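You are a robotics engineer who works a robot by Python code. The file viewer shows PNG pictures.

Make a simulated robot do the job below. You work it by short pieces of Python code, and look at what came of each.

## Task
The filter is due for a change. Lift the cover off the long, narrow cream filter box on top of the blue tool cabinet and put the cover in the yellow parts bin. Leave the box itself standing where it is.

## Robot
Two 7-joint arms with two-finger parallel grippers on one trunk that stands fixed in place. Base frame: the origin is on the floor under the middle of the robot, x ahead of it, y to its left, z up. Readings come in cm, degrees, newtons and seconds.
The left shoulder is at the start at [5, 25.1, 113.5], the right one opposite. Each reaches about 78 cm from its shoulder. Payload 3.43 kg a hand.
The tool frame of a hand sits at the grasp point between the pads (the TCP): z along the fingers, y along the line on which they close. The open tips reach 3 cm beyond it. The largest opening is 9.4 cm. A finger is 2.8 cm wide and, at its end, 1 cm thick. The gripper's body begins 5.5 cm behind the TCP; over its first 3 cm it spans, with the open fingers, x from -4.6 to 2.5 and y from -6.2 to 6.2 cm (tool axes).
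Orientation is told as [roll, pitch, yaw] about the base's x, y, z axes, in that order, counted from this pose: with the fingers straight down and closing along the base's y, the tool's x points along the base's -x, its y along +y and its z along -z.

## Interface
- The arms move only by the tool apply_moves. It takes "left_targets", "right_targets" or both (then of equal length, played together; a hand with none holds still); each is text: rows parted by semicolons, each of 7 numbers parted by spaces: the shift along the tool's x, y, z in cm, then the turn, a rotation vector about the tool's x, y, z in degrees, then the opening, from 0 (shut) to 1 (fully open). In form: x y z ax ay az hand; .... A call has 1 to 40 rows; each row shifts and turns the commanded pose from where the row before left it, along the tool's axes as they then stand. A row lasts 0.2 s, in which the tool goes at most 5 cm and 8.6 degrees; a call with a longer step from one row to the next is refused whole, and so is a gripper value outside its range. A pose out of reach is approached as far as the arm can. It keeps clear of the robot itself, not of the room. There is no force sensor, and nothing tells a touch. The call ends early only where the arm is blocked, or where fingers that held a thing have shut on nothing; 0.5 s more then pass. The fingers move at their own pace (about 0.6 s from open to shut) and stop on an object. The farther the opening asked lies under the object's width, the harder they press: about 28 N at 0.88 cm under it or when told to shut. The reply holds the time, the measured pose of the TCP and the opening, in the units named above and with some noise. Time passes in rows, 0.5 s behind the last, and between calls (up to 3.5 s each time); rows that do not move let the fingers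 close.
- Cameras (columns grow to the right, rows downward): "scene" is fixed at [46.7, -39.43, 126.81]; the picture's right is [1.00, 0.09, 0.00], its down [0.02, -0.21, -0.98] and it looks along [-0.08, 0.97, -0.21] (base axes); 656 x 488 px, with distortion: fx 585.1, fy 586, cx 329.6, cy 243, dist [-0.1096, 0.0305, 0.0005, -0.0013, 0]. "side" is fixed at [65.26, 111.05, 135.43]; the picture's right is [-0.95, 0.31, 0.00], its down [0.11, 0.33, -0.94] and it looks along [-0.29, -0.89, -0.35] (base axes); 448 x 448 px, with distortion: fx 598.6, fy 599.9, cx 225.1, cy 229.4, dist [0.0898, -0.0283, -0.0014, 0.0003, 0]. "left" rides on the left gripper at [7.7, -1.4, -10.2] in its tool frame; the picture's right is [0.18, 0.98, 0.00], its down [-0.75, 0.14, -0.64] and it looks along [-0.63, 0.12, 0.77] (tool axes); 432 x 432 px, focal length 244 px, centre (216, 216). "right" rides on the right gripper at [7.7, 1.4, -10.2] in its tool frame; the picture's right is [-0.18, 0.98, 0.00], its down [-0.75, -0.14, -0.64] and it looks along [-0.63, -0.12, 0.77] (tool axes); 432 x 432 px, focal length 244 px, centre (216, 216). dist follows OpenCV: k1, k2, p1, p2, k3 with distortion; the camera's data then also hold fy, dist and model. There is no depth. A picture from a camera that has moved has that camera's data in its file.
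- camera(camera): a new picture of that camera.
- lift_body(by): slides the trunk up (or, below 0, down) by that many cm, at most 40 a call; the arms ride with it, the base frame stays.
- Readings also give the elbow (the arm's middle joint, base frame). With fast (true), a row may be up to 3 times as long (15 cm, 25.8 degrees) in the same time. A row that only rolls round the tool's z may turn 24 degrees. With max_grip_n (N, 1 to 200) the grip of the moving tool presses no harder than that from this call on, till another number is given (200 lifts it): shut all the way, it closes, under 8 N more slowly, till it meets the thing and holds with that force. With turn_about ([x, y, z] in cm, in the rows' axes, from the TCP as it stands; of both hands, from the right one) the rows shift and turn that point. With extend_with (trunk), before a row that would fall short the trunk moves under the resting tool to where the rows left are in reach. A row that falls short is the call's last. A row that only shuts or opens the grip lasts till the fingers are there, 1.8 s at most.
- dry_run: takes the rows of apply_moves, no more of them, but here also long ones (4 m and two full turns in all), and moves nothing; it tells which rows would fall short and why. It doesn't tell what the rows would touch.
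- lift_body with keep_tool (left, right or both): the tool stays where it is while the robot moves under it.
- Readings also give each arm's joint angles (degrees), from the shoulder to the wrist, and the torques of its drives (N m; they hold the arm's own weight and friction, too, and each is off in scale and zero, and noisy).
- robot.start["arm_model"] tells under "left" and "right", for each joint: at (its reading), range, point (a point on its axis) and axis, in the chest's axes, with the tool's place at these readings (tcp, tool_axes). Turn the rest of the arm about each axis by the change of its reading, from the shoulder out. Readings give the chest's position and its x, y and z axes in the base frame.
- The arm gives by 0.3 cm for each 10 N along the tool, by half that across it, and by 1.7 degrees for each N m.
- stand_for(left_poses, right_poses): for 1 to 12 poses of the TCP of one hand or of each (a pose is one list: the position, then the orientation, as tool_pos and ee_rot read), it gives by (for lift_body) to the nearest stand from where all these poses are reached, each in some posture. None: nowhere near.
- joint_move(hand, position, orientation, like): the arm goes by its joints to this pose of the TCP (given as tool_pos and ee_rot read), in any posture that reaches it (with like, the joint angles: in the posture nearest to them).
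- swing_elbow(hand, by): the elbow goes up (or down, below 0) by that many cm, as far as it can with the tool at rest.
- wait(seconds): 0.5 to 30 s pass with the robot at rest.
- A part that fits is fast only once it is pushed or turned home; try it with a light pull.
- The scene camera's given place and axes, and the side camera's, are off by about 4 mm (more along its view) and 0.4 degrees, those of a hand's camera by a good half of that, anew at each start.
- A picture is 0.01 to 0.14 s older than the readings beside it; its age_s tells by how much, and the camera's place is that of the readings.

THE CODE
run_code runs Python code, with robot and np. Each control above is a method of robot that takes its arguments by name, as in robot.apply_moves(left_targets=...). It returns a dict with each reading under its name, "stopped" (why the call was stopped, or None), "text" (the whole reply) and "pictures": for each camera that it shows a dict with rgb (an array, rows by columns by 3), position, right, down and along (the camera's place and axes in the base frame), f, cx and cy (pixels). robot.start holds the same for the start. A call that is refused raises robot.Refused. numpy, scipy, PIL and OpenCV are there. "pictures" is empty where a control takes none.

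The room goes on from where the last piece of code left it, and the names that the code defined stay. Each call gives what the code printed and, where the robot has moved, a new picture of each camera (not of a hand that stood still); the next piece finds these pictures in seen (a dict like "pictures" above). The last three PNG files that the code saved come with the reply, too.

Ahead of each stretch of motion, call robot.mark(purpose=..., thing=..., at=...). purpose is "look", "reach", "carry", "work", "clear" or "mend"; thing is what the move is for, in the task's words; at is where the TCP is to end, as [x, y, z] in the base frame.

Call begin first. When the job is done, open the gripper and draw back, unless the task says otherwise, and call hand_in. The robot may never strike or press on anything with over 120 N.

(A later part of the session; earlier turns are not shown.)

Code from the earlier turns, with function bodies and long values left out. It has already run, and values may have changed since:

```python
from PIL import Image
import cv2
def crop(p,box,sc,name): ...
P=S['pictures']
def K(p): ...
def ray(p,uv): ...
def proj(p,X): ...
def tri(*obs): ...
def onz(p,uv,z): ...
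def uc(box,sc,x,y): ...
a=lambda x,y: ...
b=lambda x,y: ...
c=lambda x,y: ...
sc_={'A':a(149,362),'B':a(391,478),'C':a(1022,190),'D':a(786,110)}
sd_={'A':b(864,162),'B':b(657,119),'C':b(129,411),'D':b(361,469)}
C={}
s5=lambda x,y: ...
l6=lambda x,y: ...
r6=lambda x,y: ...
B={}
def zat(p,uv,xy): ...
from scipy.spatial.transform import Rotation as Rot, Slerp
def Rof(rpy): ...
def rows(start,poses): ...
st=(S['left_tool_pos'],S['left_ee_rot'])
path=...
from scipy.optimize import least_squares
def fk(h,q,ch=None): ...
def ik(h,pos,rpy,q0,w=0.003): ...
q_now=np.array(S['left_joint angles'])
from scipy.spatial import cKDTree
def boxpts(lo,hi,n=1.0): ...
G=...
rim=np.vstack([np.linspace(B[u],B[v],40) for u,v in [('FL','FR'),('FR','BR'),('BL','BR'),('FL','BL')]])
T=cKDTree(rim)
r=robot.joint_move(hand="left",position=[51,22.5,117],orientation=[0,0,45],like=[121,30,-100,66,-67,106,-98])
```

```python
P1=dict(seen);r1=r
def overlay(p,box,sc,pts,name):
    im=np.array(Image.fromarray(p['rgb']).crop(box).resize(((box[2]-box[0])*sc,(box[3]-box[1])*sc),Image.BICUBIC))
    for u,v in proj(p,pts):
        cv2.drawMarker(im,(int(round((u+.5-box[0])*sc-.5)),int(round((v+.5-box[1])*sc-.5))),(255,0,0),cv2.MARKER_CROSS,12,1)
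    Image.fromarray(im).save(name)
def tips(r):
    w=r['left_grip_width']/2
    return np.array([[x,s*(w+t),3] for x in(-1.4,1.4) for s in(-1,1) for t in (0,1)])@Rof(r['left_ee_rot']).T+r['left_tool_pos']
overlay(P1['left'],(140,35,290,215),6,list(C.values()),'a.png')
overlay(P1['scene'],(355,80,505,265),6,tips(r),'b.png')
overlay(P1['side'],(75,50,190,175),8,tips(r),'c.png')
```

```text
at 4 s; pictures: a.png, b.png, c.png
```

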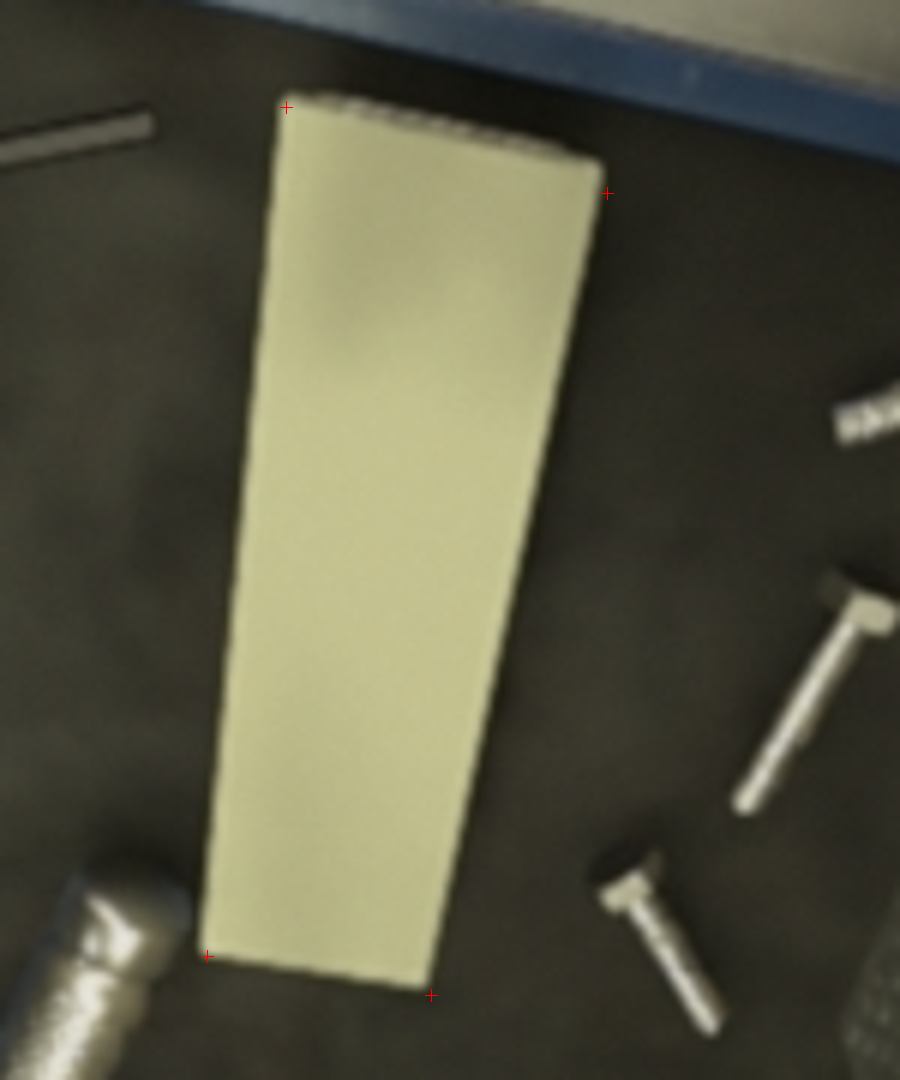

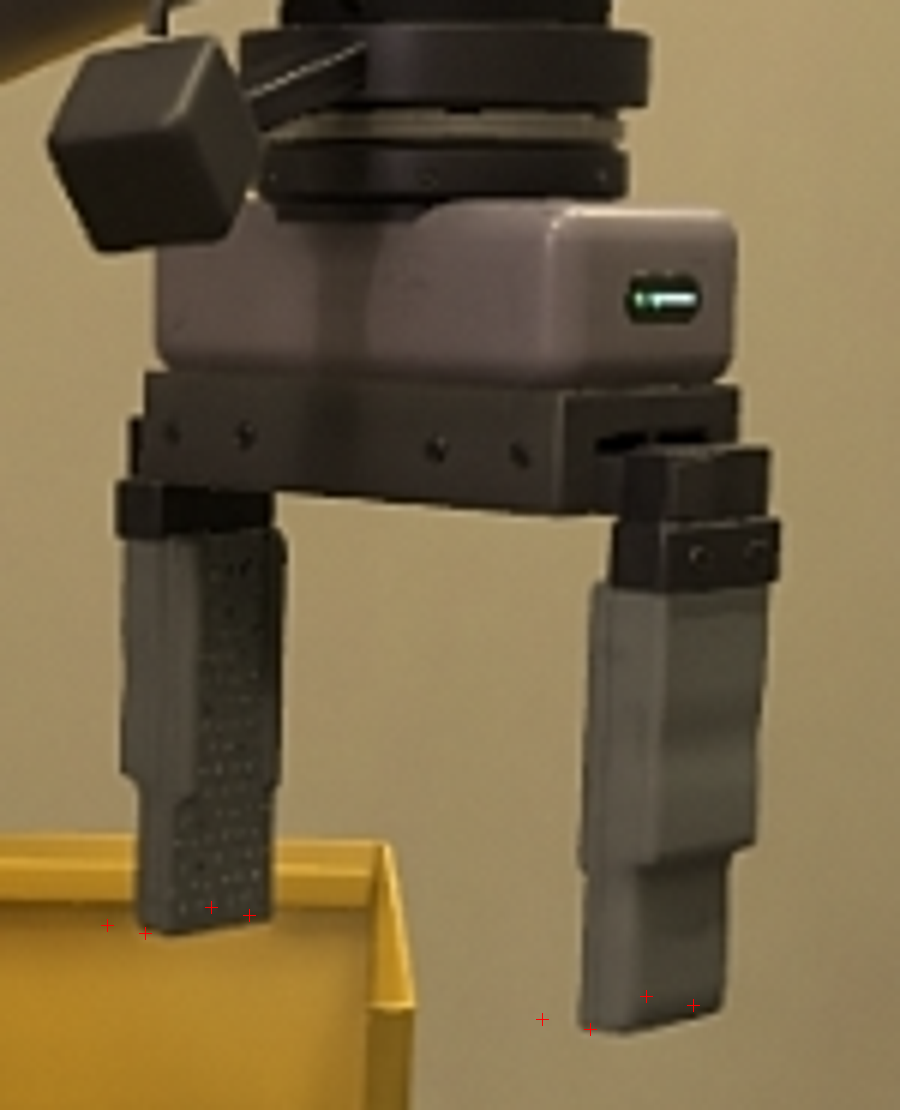

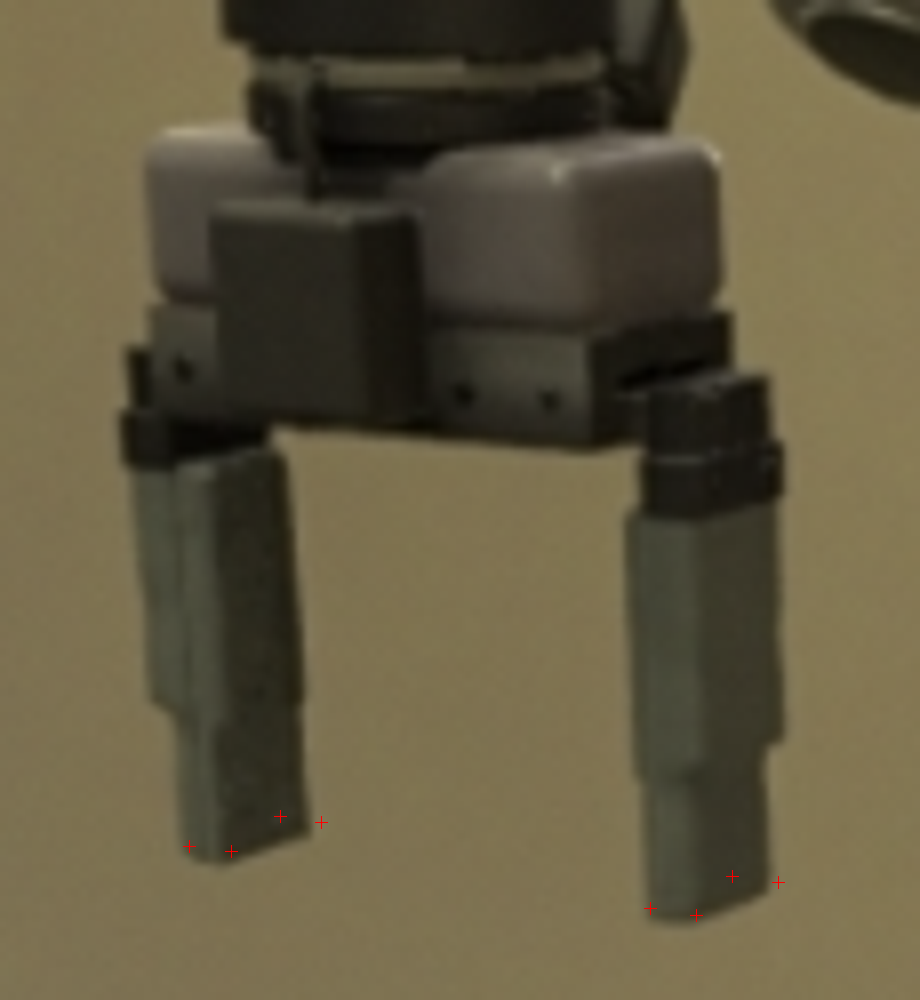

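```python
h6=lambda x,y:uc((140,35),6,x,y); f6=lambda x,y:uc((355,80),6,x,y); g8=lambda x,y:uc((75,50),8,x,y)
Rl=Rof(r1['left_ee_rot']);tp=np.array(r1['left_tool_pos'])
W=lambda v:Rl@np.array(v)+tp
known=[('scene',W([1.3,5.7,3]),f6(138,928)),('scene',W([-1.3,4.7,3]),f6(273,921)),('scene',W([1.3,-4.7,3]),f6(578,1026)),('scene',W([-1.3,-5.7,3]),f6(721,1011)),
       ('side',W([-1.3,-5.7,3]),g8(183,856)),('side',W([1.3,-4.7,3]),g8(311,836)),('side',W([-1.3,4.7,3]),g8(646,919)),('side',W([1.3,5.7,3]),g8(770,895))]
obs=[]
for k in 'ABCD': obs+=[('scene',P['scene'],k,sc_[k]),('side',P['side'],k,sd_[k])]
for k,uv in {'B':h6(281,99),'A':h6(604,167),'C':h6(200,953),'D':h6(427,990)}.items(): obs.append(('left',P1['left'],k,uv))
obs+=[('left',P['left'],'A',l6(293,322)),('left',P['left'],'B',l6(180,386)),('right',P['right'],'D',r6(347,762))]
for k,u,v in [('FL',c(163,316),s5(648,77)),('FR',c(869,334),s5(76,137)),('BL',c(279,128),s5(1084,505)),('BR',c(839,143),s5(308,628))]:
    obs+=[('scene',P['scene'],k,u),('side',P['side'],k,v)]
cams=['scene','side','left','right']
def adj(p,d):
    A=np.stack([p['right'],p['down'],p['along']],1);A2=A@Rot.from_rotvec(d[3:],degrees=True).as_matrix()
    q=dict(p);q.update(position=p['position']+A@d[:3],right=A2[:,0],down=A2[:,1],along=A2[:,2]);return q
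def rect(v,names):
    x,y,z,th,L,Wd=v;u=np.array([np.cos(np.radians(th)),np.sin(np.radians(th)),0]);n=np.array([-u[1],u[0],0]);o=np.array([x,y,z])
    return dict(zip(names,[o-u*L/2+n*Wd/2,o-u*L/2-n*Wd/2,o+u*L/2-n*Wd/2,o+u*L/2+n*Wd/2]))
def res(x):
    D=dict(zip(cams,x[:24].reshape(4,6)));pt={**rect(x[24:30],'ABCD'),**rect(x[30:36],['FL','FR','BR','BL'])};o=[]
    for n,p,k,uv in obs:o+=list((proj(adj(p,D[n]),pt[k])[0]-uv)/.6)
    for n,X,uv in known:o+=list((proj(adj(P[n],D[n]),X)[0]-uv)/.8)
    for n in cams:o+=list(D[n]/(np.array([.4,.4,.7,.4,.4,.4])*(1 if n in('scene','side') else .55)))
    return np.array(o)
f=least_squares(res,np.r_[np.zeros(24),54.5,24.5,99.5,45,16.5,5.2,46,57,108.3,88,23.2,14.7])
sd=np.sqrt(np.diag(np.linalg.inv(f.jac.T@f.jac)))
DD=dict(zip(cams,f.x[:24].reshape(4,6)));cov=f.x[24:30];bn=f.x[30:36]
print(DD);print('cover',cov,sd[24:30]);print('bin',bn,sd[30:]);print(np.abs(f.fun).max())
Cc=rect(cov,'ABCD');Bc=rect(bn,['FL','FR','BR','BL'])
SC=adj(P['scene'],DD['scene']);SD=adj(P['side'],DD['side'])
print('skirt',zat(SC,a(391,528),Cc['B']),zat(SD,b(131,457),Cc['C']))
print('foot',zat(SC,a(388,675),Cc['B']+[0,.5,0]),zat(SC,c(180,862),Bc['FL']),zat(SD,s5(625,505),Bc['FL']+[.3,.3,0]))
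```

```text
{'scene': array([-0.33, -0.29,  0.32, -0.19, -0.11, -0.08]), 'side': array([-0.05, -0.2 , -0.19, -0.03,  0.1 ,  0.22]), 'left': array([ 0.27, -0.01,  0.09, -0.02, -0.08,  0.13]), 'right': array([-0.01, -0.13,  0.02,  0.1 , -0.01, -0.07])}
cover [54.32 24.62 99.67 45.01 16.46  5.16] [0.06 0.13 0.08 0.21 0.09 0.05]
bin [ 45.64  56.38 108.34  88.11  23.19  14.77] [0.11 0.24 0.09 0.22 0.18 0.09]
1.2420911743614518
skirt [50.34 16.97 98.8 ] [62.   28.61 98.82]
foot [50.43 17.46 96.1 ] [38.22 45.06 96.15] [38.36 45.26 96.2 ]
at 4 s; pictures: none, as the robot has not moved
```

```python
def ease(n): 
    t=np.arange(1,n+1)/n;return t*t*(3-2*t)
def bez(pts,s):
    p=[np.array(x,float) for x in pts]
    while len(p)>1:p=[a_*(1-s)+b_*s for a_,b_ in zip(p,p[1:])]
    return p[0]
cur=([50.97,22.49,116.98],[0,0,45])
gp=np.array([54.32,24.62,101.65])
poses=[(bez([cur[0],gp+[0,0,11],gp+[0,0,6],gp],s),[0,0,45],1-.22*min(1,s*1.4)) for s in ease(10)]
tx=rows(cur,poses)
d=robot.dry_run(left_targets=rows(cur,poses+[(gp+[0,0,12],[0,0,45],.78),([45.64,56,114],[0,0,88],.78),([45.64,56,99.5],[0,0,88],.78)]))['text'];print(d)
if 'short' not in d:
    robot.mark(purpose="reach",thing="cover of the filter box",at=gp.tolist())
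    r=robot.apply_moves(left_targets=tx);print(r['text']);cur=(gp,[0,0,45])
    crop(r['pictures']['scene'],(360,290,530,430),6,'a.png');crop(r['pictures']['side'],(55,190,185,315),7,'b.png')
```

```text
every row is in reach
time_s: 6.9
left_tool_pos: [54.26, 24.55, 101.61]
left_ee_rot: [-0.2, 0.1, 45.0]
left_grip_width: 7.48
left_joint angles: [106.4, 33.7, -104.1, 71.3, -75.5, 89.8, -99.1]
left_joint torques: [9.69, -0.75, 6.44, -1.14, 0.02, 0.02, 0.0]
left_elbow: [30.22, 40.06, 120.06]
right_tool_pos: [33.63, 6.15, 122.34]
right_ee_rot: [0.0, -0.1, 0.0]
right_grip_width: 9.38
right_joint angles: [120.1, -7.1, -69.6, 68.2, -65.9, 114.2, -93.8]
right_joint torques: [9.97, 3.48, 4.46, -2.34, -0.18, -0.16, 0.27]
right_elbow: [29.9, -19.34, 128.53]
left joints allow a turn about the tool's z of: [70.0, -280.0]
trunk travel left (down, up): [-35.1, 8.1]
chest position: [0.08, -0.11, 113.42]
chest axes: [[1.0, 0.0, 0.0], [0.0, 1.0, 0.0], [0.0, 0.0, 1.0]]
Traceback (most recent call last):
  File "code12", line 16, in <module>
    crop(r['pictures']['scene'],(360,290,530,430),6,'a.png');crop(r['pictures']['side'],(55,190,185,315),7,'b.png')
         ~~~~~~~~~~~~~^^^^^^^^^
KeyError: 'scene'
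at 7 s; pictures: scene, left, side
```

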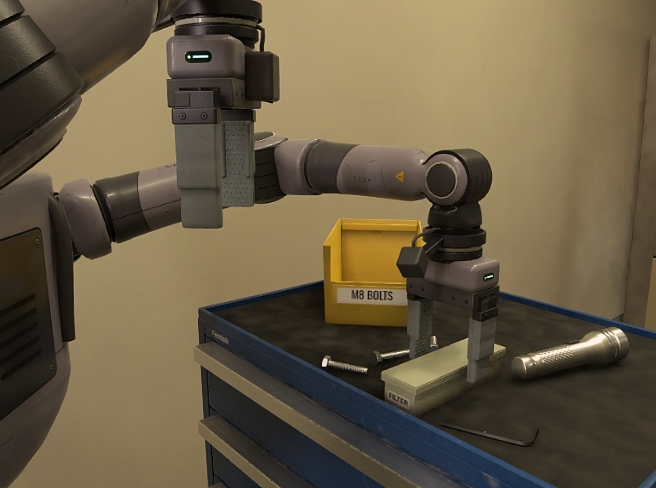

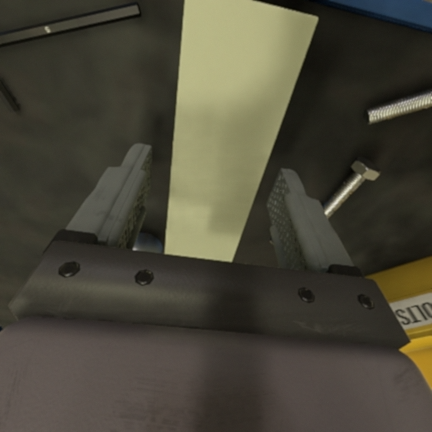

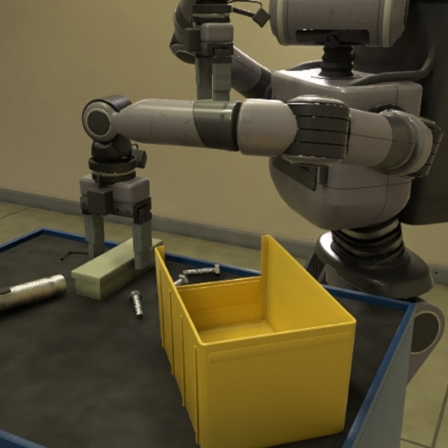

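```python
r=robot.apply_moves(left_targets="0 0 0 0 0 0 0",max_grip_n=12);print(r['text'])
def snap(n): return robot.camera(camera=n)['pictures'][n]
crop(snap('scene'),(360,290,530,430),6,'a.png');crop(snap('side'),(55,190,185,315),7,'b.png')
```

```text
time_s: 8.6
left_tool_pos: [54.26, 24.56, 101.6]
left_ee_rot: [-0.2, 0.1, 45.0]
left_grip_width: 5.1
left_joint angles: [106.4, 33.7, -104.1, 71.3, -75.5, 89.8, -99.1]
left_joint torques: [9.8, -1.27, 6.38, -1.09, 0.03, 0.02, 0.03]
left_elbow: [29.61, 39.82, 120.18]
right_tool_pos: [33.64, 6.15, 122.33]
right_ee_rot: [0.0, -0.1, 0.0]
right_grip_width: 9.38
right_joint angles: [120.1, -7.1, -69.6, 68.2, -65.9, 114.2, -93.8]
right_joint torques: [10.46, 3.47, 4.54, -2.49, -0.19, -0.19, 0.28]
right_elbow: [29.9, -19.34, 128.53]
left joints allow a turn about the tool's z of: [70.0, -280.0]
trunk travel left (down, up): [-35.1, 8.1]
chest position: [0.08, -0.11, 113.42]
chest axes: [[1.0, 0.0, 0.0], [0.0, 1.0, 0.0], [0.0, 0.0, 1.0]]
at 9 s; pictures: scene, left, side, a.png, b.png
```

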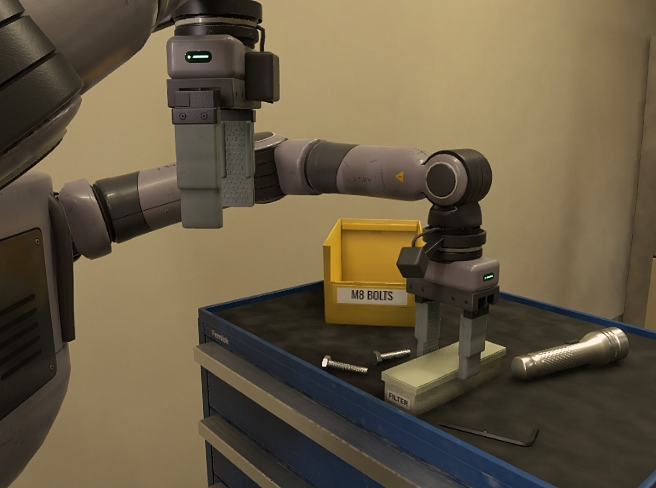

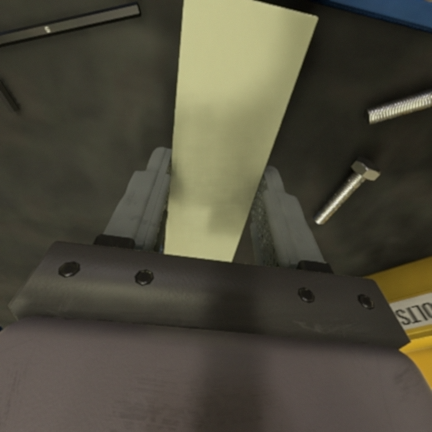

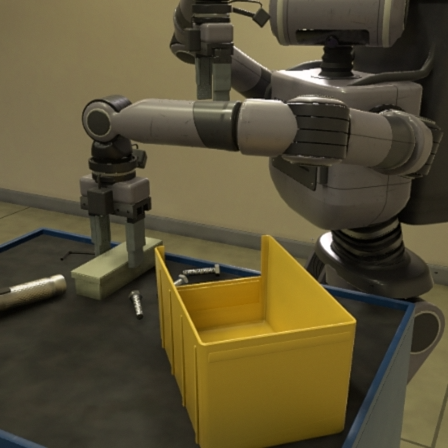

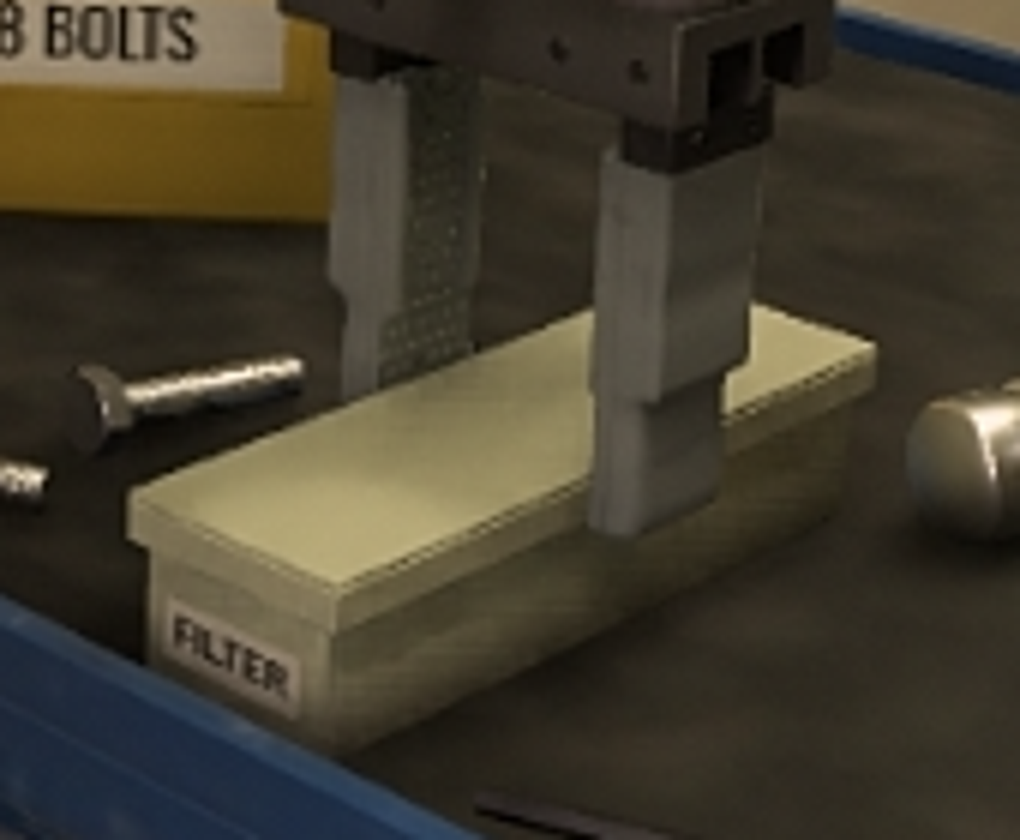

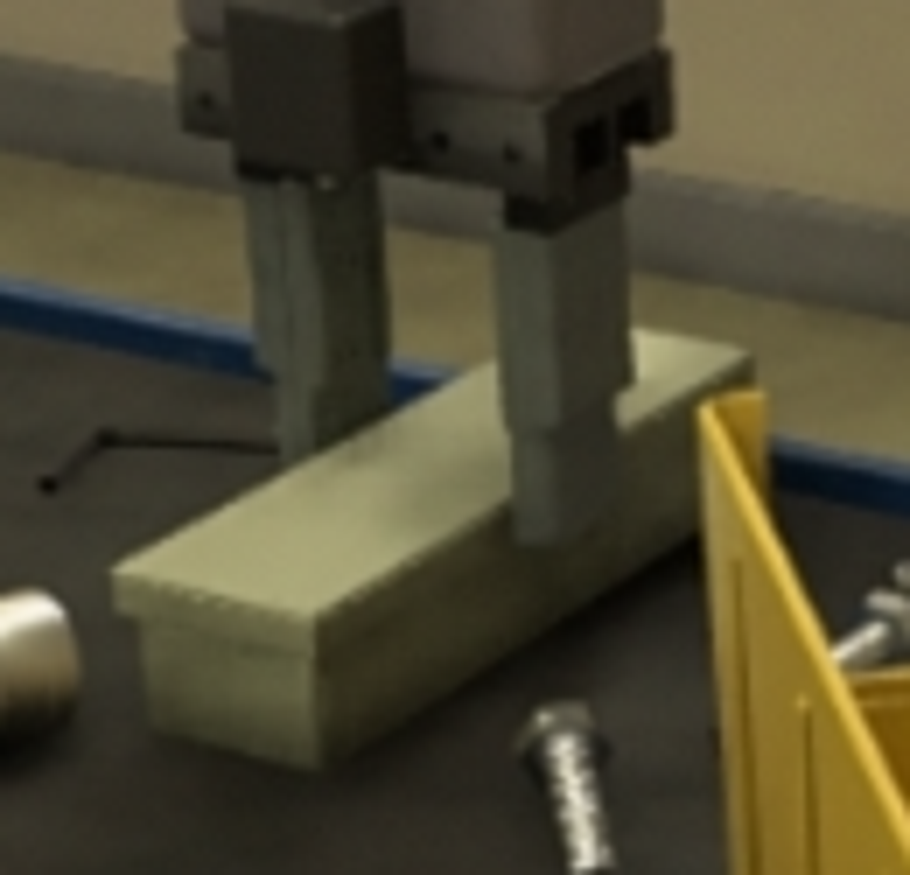

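```python
up=gp+[0,0,3]
robot.mark(purpose="carry",thing="cover of the filter box",at=up.tolist())
r=robot.apply_moves(left_targets=rows(cur,[(gp+[0,0,z],[0,0,45],0) for z in (.3,.9,1.8,3)]));print(r['text']);cur=(up,[0,0,45])
crop(snap('scene'),(360,290,530,430),6,'a.png');crop(snap('side'),(55,190,185,315),7,'b.png')
```

```text
time_s: 9.8
left_tool_pos: [54.24, 24.67, 104.63]
left_ee_rot: [-0.2, 0.1, 45.0]
left_grip_width: 5.1
left_joint angles: [108.9, 33.2, -102.8, 69.8, -74.4, 93.3, -99.6]
left_joint torques: [9.8, -2.07, 6.25, -1.33, 0.06, 0.1, -0.04]
left_elbow: [29.59, 39.58, 121.46]
right_tool_pos: [33.63, 6.15, 122.34]
right_ee_rot: [0.0, -0.1, 0.0]
right_grip_width: 9.38
right_joint angles: [120.1, -7.1, -69.6, 68.2, -65.9, 114.2, -93.8]
right_joint torques: [10.27, 3.31, 4.47, -2.31, -0.16, -0.19, 0.28]
right_elbow: [29.9, -19.34, 128.53]
left joints allow a turn about the tool's z of: [70.0, -280.0]
trunk travel left (down, up): [-35.1, 8.1]
chest position: [0.07, -0.11, 113.42]
chest axes: [[1.0, 0.0, 0.0001], [0.0, 1.0, 0.0], [-0.0001, 0.0, 1.0]]
at 10 s; pictures: scene, left, side, a.png, b.png
```

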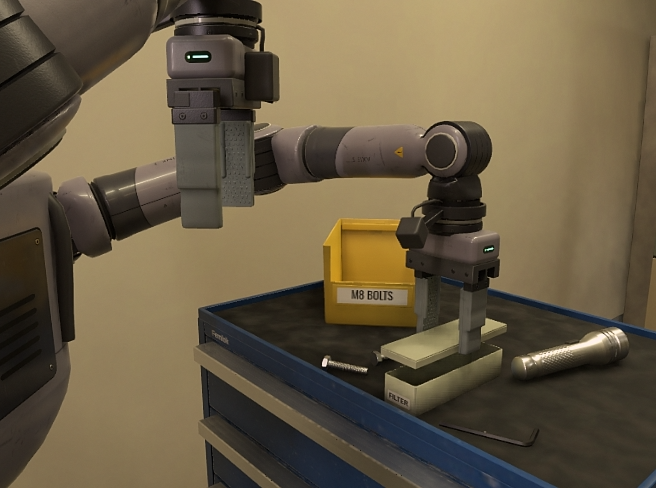

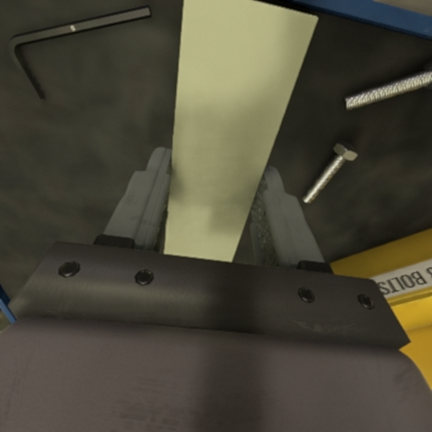

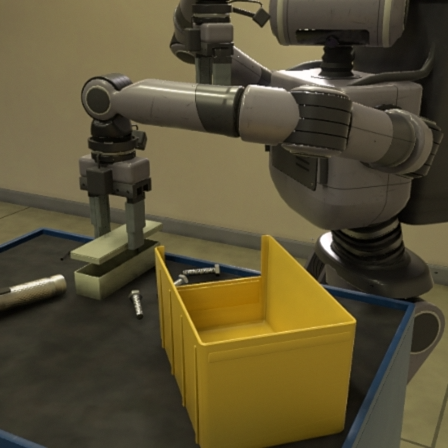

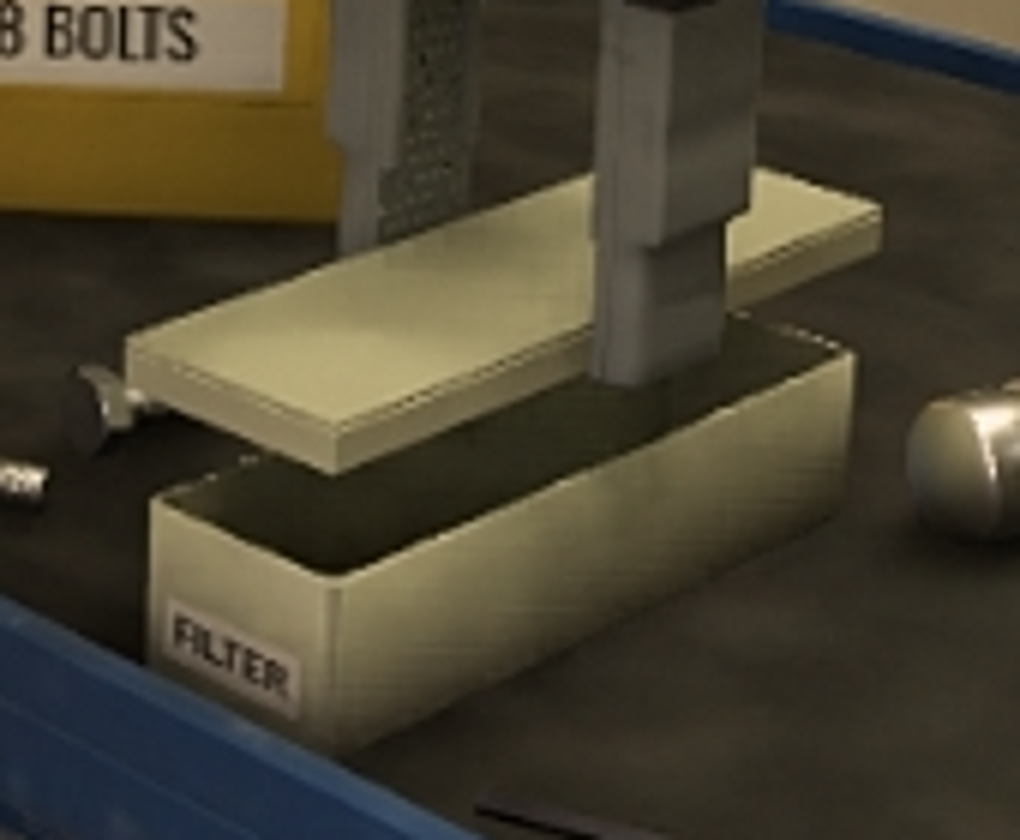

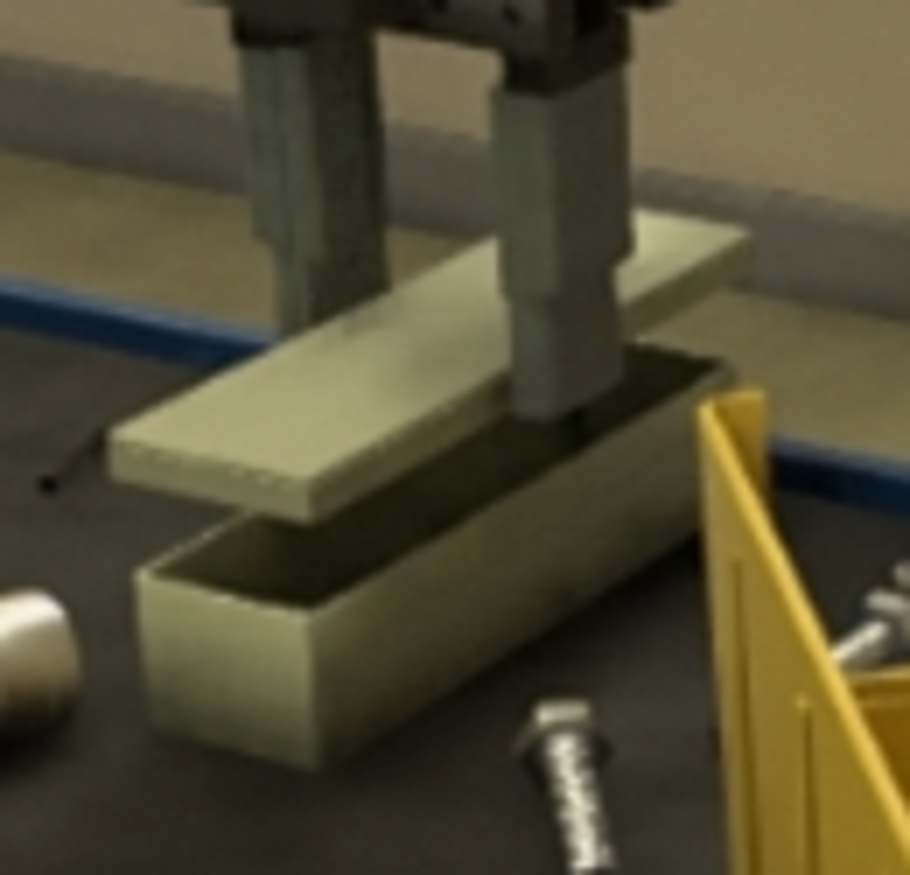

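```python
ub=np.array([np.cos(np.radians(bn[3])),np.sin(np.radians(bn[3])),0])
ab=np.array([bn[0],bn[1],112.5])-.3*ub
ctrl=[up,up+[0,1,13],[47,40,115.5],ab+[0,0,4],ab]
n=18
poses=[(bez(ctrl,s),[0,0,45+(bn[3]-45)*(lambda t:t*t*(3-2*t))(min(1,s/.9))],0) for s in (.5*ease(n)+.5*np.arange(1,n+1)/n)]
rim=np.vstack([np.linspace(Bc[u],Bc[v],60)-[0,0,dz] for u,v in [('FL','FR'),('FR','BR'),('BL','BR'),('FL','BL')] for dz in (0,1,2,3,4,5)]);T=cKDTree(rim)
CV=boxpts([-8.3,-3.6,2],[8.3,3.6,3])
cl=[T.query(CV@Rof(e).T+p)[0].min() for p,e,g in poses]
for (p,e,g),c_ in zip(poses,cl):print(p,round(e[2],1),round(c_,1))
tx=rows(cur,poses)
d=robot.dry_run(left_targets=rows(cur,poses+[([ab[0],ab[1],99.5],[0,0,bn[3]],0)]))['text'];print(d)
if 'short' not in d and min(cl)>2.5:
    robot.mark(purpose="carry",thing="cover to the yellow parts bin",at=ab.tolist())
    r=robot.apply_moves(left_targets=tx);print(r['text']);cur=(ab,[0,0,bn[3]])
```

```text
[ 54.28  24.83 106.23] 45.2 12.3
[ 54.11  25.32 107.98] 45.8 11.7
[ 53.77  26.18 109.71] 47.1 10.7
[ 53.25  27.5  111.31] 49.2 9.0
[ 52.55  29.31 112.68] 52.2 7.0
[ 51.71  31.59 113.78] 55.9 4.8
[ 50.77  34.29 114.59] 60.3 3.5
[ 49.8   37.29 115.12] 65.2 3.8
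[ 48.86  40.47 115.42] 70.1 4.1
[ 48.    43.65 115.52] 74.9 4.2
[ 47.27  46.68 115.45] 79.2 4.1
[ 46.69  49.41 115.25] 82.9 3.9
[ 46.26  51.72 114.93] 85.6 3.6
[ 45.96  53.52 114.52] 87.3 3.2
[ 45.78  54.8  114.04] 88.0 3.2
[ 45.68  55.59 113.52] 88.1 3.3
[ 45.64  55.98 112.99] 88.1 3.3
[ 45.63  56.08 112.5 ] 88.1 3.2
every row is in reach
time_s: 13.7
left_tool_pos: [45.79, 56.11, 112.52]
left_ee_rot: [-0.1, 0.0, 88.4]
left_grip_width: 5.1
left_joint angles: [121.9, 60.4, -105.4, 53.1, -85.3, 109.3, -100.3]
left_joint torques: [7.22, -7.21, 5.22, 0.09, 0.04, -0.06, 0.04]
left_elbow: [19.39, 50.06, 121.85]
right_tool_pos: [33.64, 6.15, 122.33]
right_ee_rot: [0.0, -0.1, 0.0]
right_grip_width: 9.38
right_joint angles: [119.9, -7.0, -69.7, 68.6, -65.9, 114.0, -93.7]
right_joint torques: [10.07, 3.4, 4.34, -2.47, -0.16, -0.21, 0.25]
right_elbow: [30.34, -19.79, 128.61]
left joints allow a turn about the tool's z of: [70.0, -270.0]
trunk travel left (down, up): [-35.1, 8.1]
chest position: [0.04, 0.05, 113.59]
chest axes: [[1.0, 0.0, 0.0], [0.0, 1.0, 0.0], [0.0, 0.0, 1.0]]
at 14 s; pictures: scene, left, side
```

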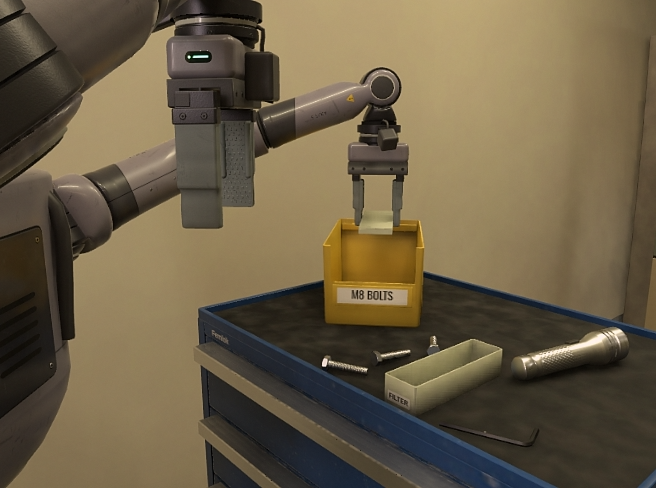

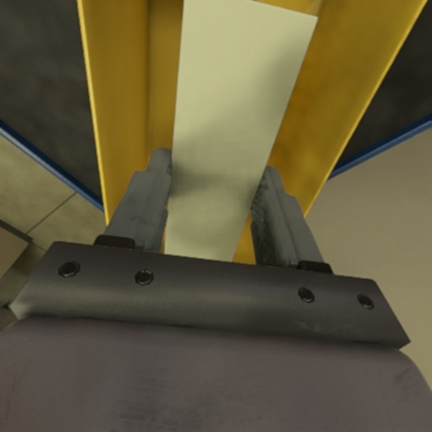

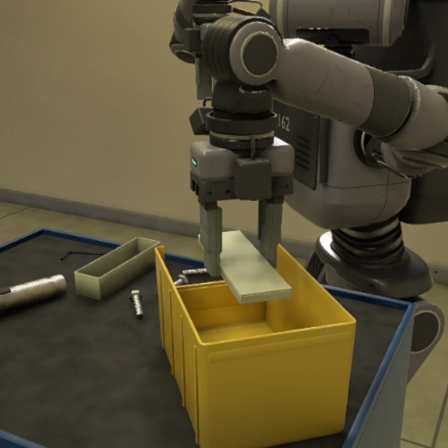

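```python
P2=dict(seen);L=adj(P2['left'],DD['left'])
Rl=Rof(r['left_ee_rot']);tp=np.array(r['left_tool_pos'])
for uv in [(80,10),(93,120),(106,220),(420,10),(365,110),(308,212)]:
    print(uv,Rl.T@(onz(L,uv,108.34)-tp))
fl=rect([bn[0],bn[1],96.35,bn[3],bn[4]-.6,bn[5]-.6],['FL','FR','BR','BL'])
pts=np.vstack([np.linspace(Q[u],Q[v],14) for Q in (Bc,fl) for u,v in [('FL','FR'),('FR','BR'),('BL','BR'),('FL','BL')]])
overlay(L,(0,0,432,280),3,pts,'a.png');overlay(adj(P2['side'],DD['side']),(140,130,380,448),4,pts,'b.png')
```

```text
(80, 10) [ 6.71 -7.11  4.19]
(93, 120) [ 1.81 -7.2   4.19]
(106, 220) [-5.89 -7.26  4.19]
(420, 10) [9.45 7.78 4.17]
(365, 110) [5.12 7.79 4.17]
(308, 212) [-2.34  7.73  4.17]
at 14 s; pictures: a.png, b.png
```

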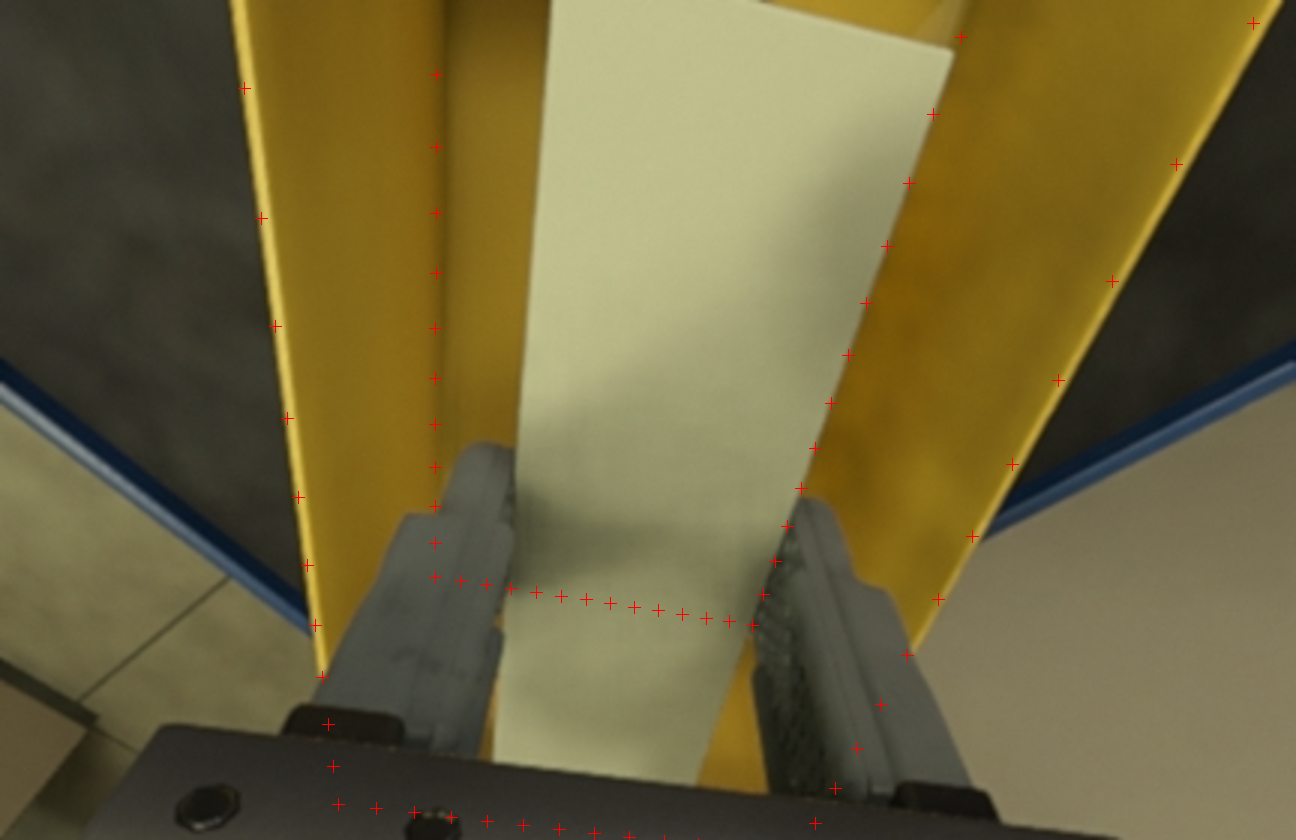

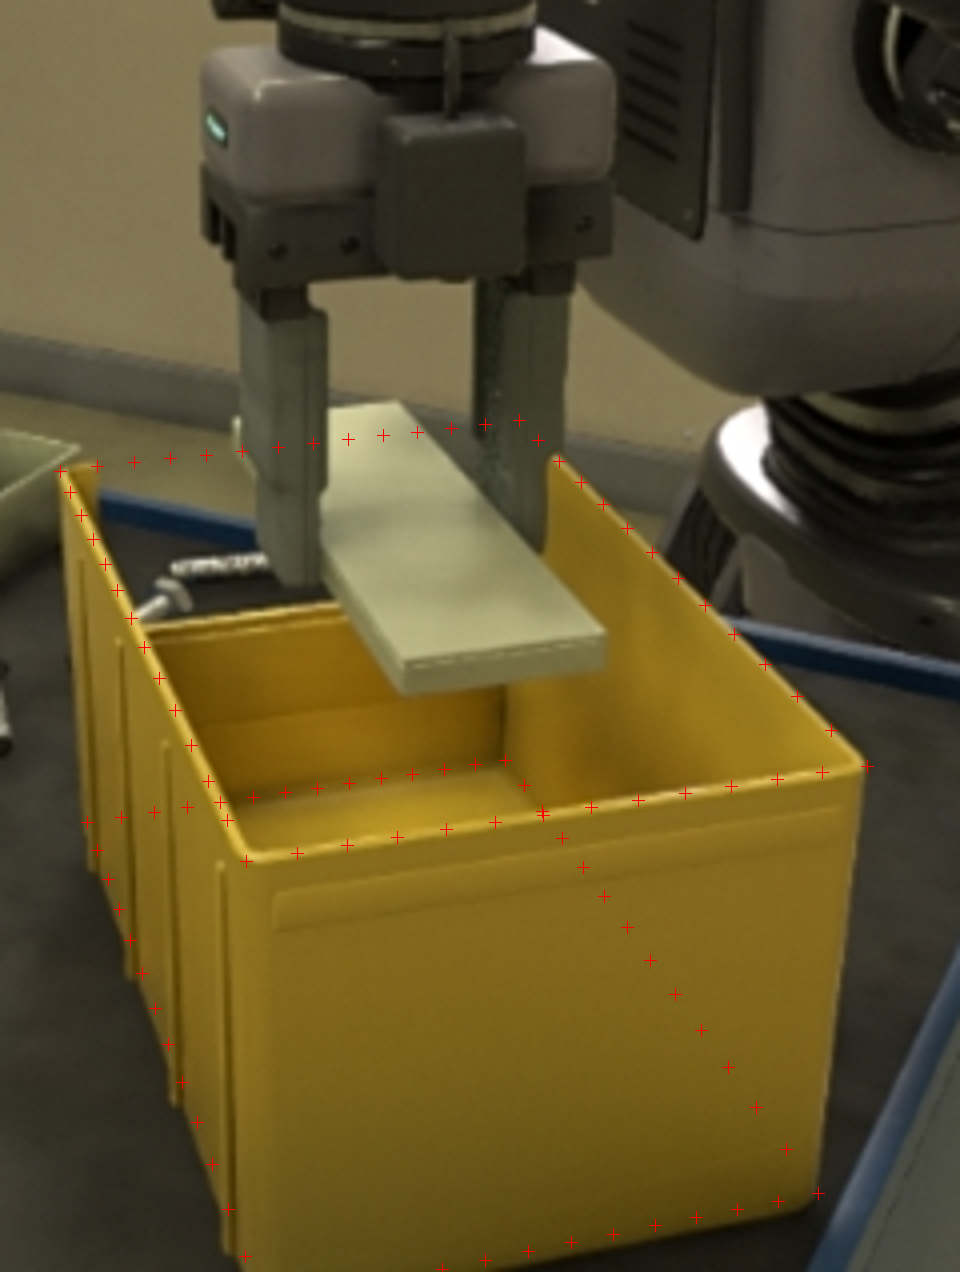

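```python
dn=np.array([ab[0]-.2,ab[1]+.1,99.45])
robot.mark(purpose="carry",thing="cover into the yellow parts bin",at=dn.tolist())
r=robot.apply_moves(left_targets=rows(cur,[(ab+(dn-ab)*s,cur[1],0) for s in ease(10)]));print(r['text']);cur=(dn,cur[1])
```

```text
time_s: 16.0
left_tool_pos: [45.27, 56.13, 99.56]
left_ee_rot: [-0.1, 0.0, 88.4]
left_grip_width: 5.1
left_joint angles: [110.3, 69.2, -109.6, 66.6, -83.3, 92.2, -95.4]
left_joint torques: [6.7, -4.67, 6.32, -0.28, 0.03, -0.04, 0.06]
left_elbow: [16.69, 52.2, 116.85]
right_tool_pos: [33.64, 6.15, 122.33]
right_ee_rot: [0.0, -0.1, 0.0]
right_grip_width: 9.38
right_joint angles: [120.0, -7.1, -69.7, 68.4, -65.9, 114.1, -93.8]
right_joint torques: [10.12, 3.31, 4.49, -2.79, -0.15, -0.18, 0.25]
right_elbow: [29.86, -19.92, 128.91]
left joints allow a turn about the tool's z of: [70.0, -270.0]
trunk travel left (down, up): [-35.1, 8.1]
chest position: [-0.04, -0.03, 113.59]
chest axes: [[1.0, 0.0, 0.0], [0.0, 1.0, 0.0], [0.0, 0.0, 1.0]]
at 16 s; pictures: scene, left, side
```

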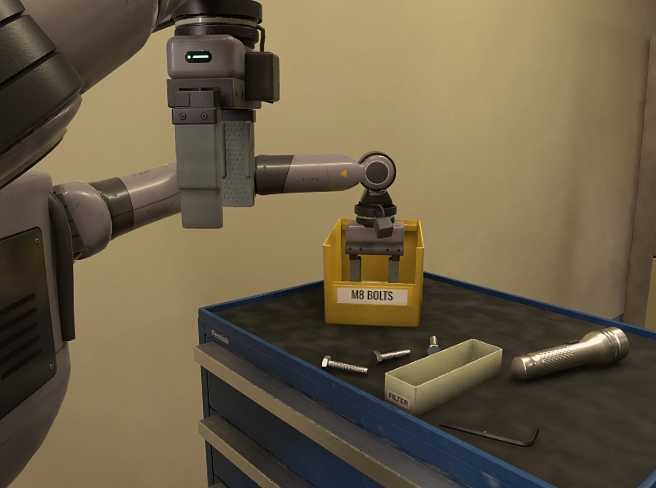

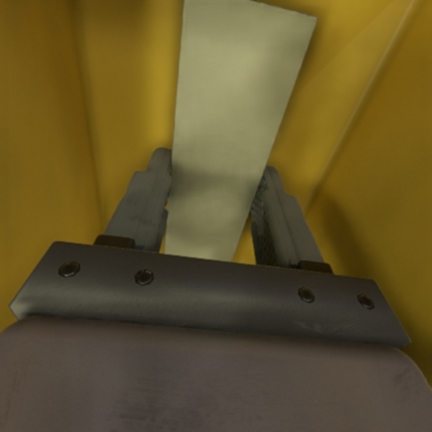

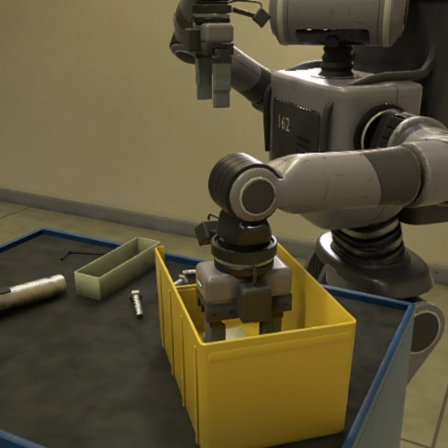

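```python
top=np.array([dn[0]+.1,dn[1]-1,119])
low=dn-[0,0,.15]
poses=[(low+(top-low)*s,cur[1],.72) for s in ease(9)]
d=robot.dry_run(left_targets=rows(cur,poses))['text'];print(d)
if 'short' not in d:
    robot.mark(purpose="clear",thing="cover in the yellow parts bin",at=top.tolist())
    r=robot.apply_moves(left_targets=rows(cur,[(low,cur[1],.72)]*2));print(r['left_grip_width'],r['left_tool_pos'],r['stopped']);cur=(low,cur[1])
    if r['left_grip_width']>6:
        r=robot.apply_moves(left_targets=rows(cur,poses));print(r['text']);cur=(top,cur[1])
```

```text
every row is in reach
6.79 [45.41, 56.0, 99.46] None
time_s: 19.1
left_tool_pos: [45.38, 55.22, 119.14]
left_ee_rot: [-0.2, 0.0, 88.4]
left_grip_width: 6.79
left_joint angles: [130.0, 52.2, -111.0, 42.2, -82.6, 115.1, -104.5]
left_joint torques: [7.13, -8.82, 4.22, -0.44, 0.06, -0.04, -0.03]
left_elbow: [20.15, 47.45, 125.76]
right_tool_pos: [33.63, 6.16, 122.33]
right_ee_rot: [0.0, -0.1, 0.0]
right_grip_width: 9.38
right_joint angles: [120.0, -7.1, -69.7, 68.5, -65.9, 114.1, -93.7]
right_joint torques: [10.06, 3.75, 4.3, -2.55, -0.15, -0.17, 0.3]
right_elbow: [29.86, -19.92, 128.91]
left joints allow a turn about the tool's z of: [60.0, -270.0]
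trunk travel left (down, up): [-35.1, 8.1]
chest position: [-0.05, -0.02, 113.63]
chest axes: [[1.0, 0.0, 0.0001], [0.0, 1.0, -0.0001], [-0.0001, 0.0001, 1.0]]
at 19 s; pictures: scene, left, side
```

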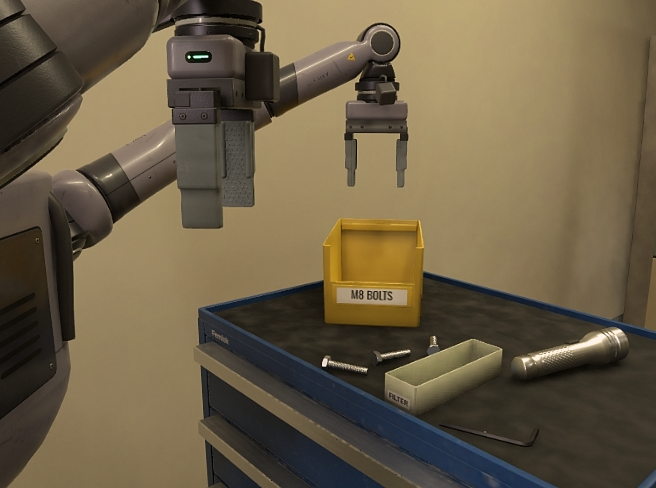

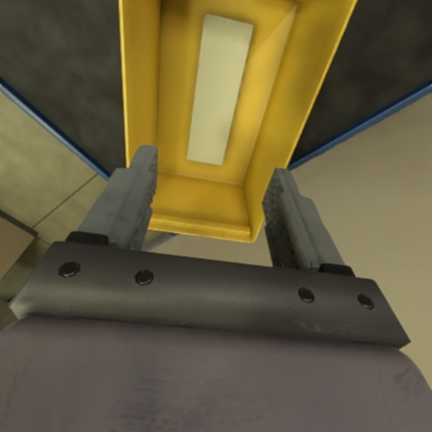

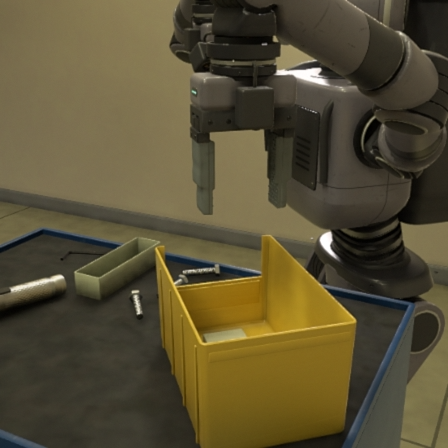

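Request:
hand_in()

```text
Handed in.
```

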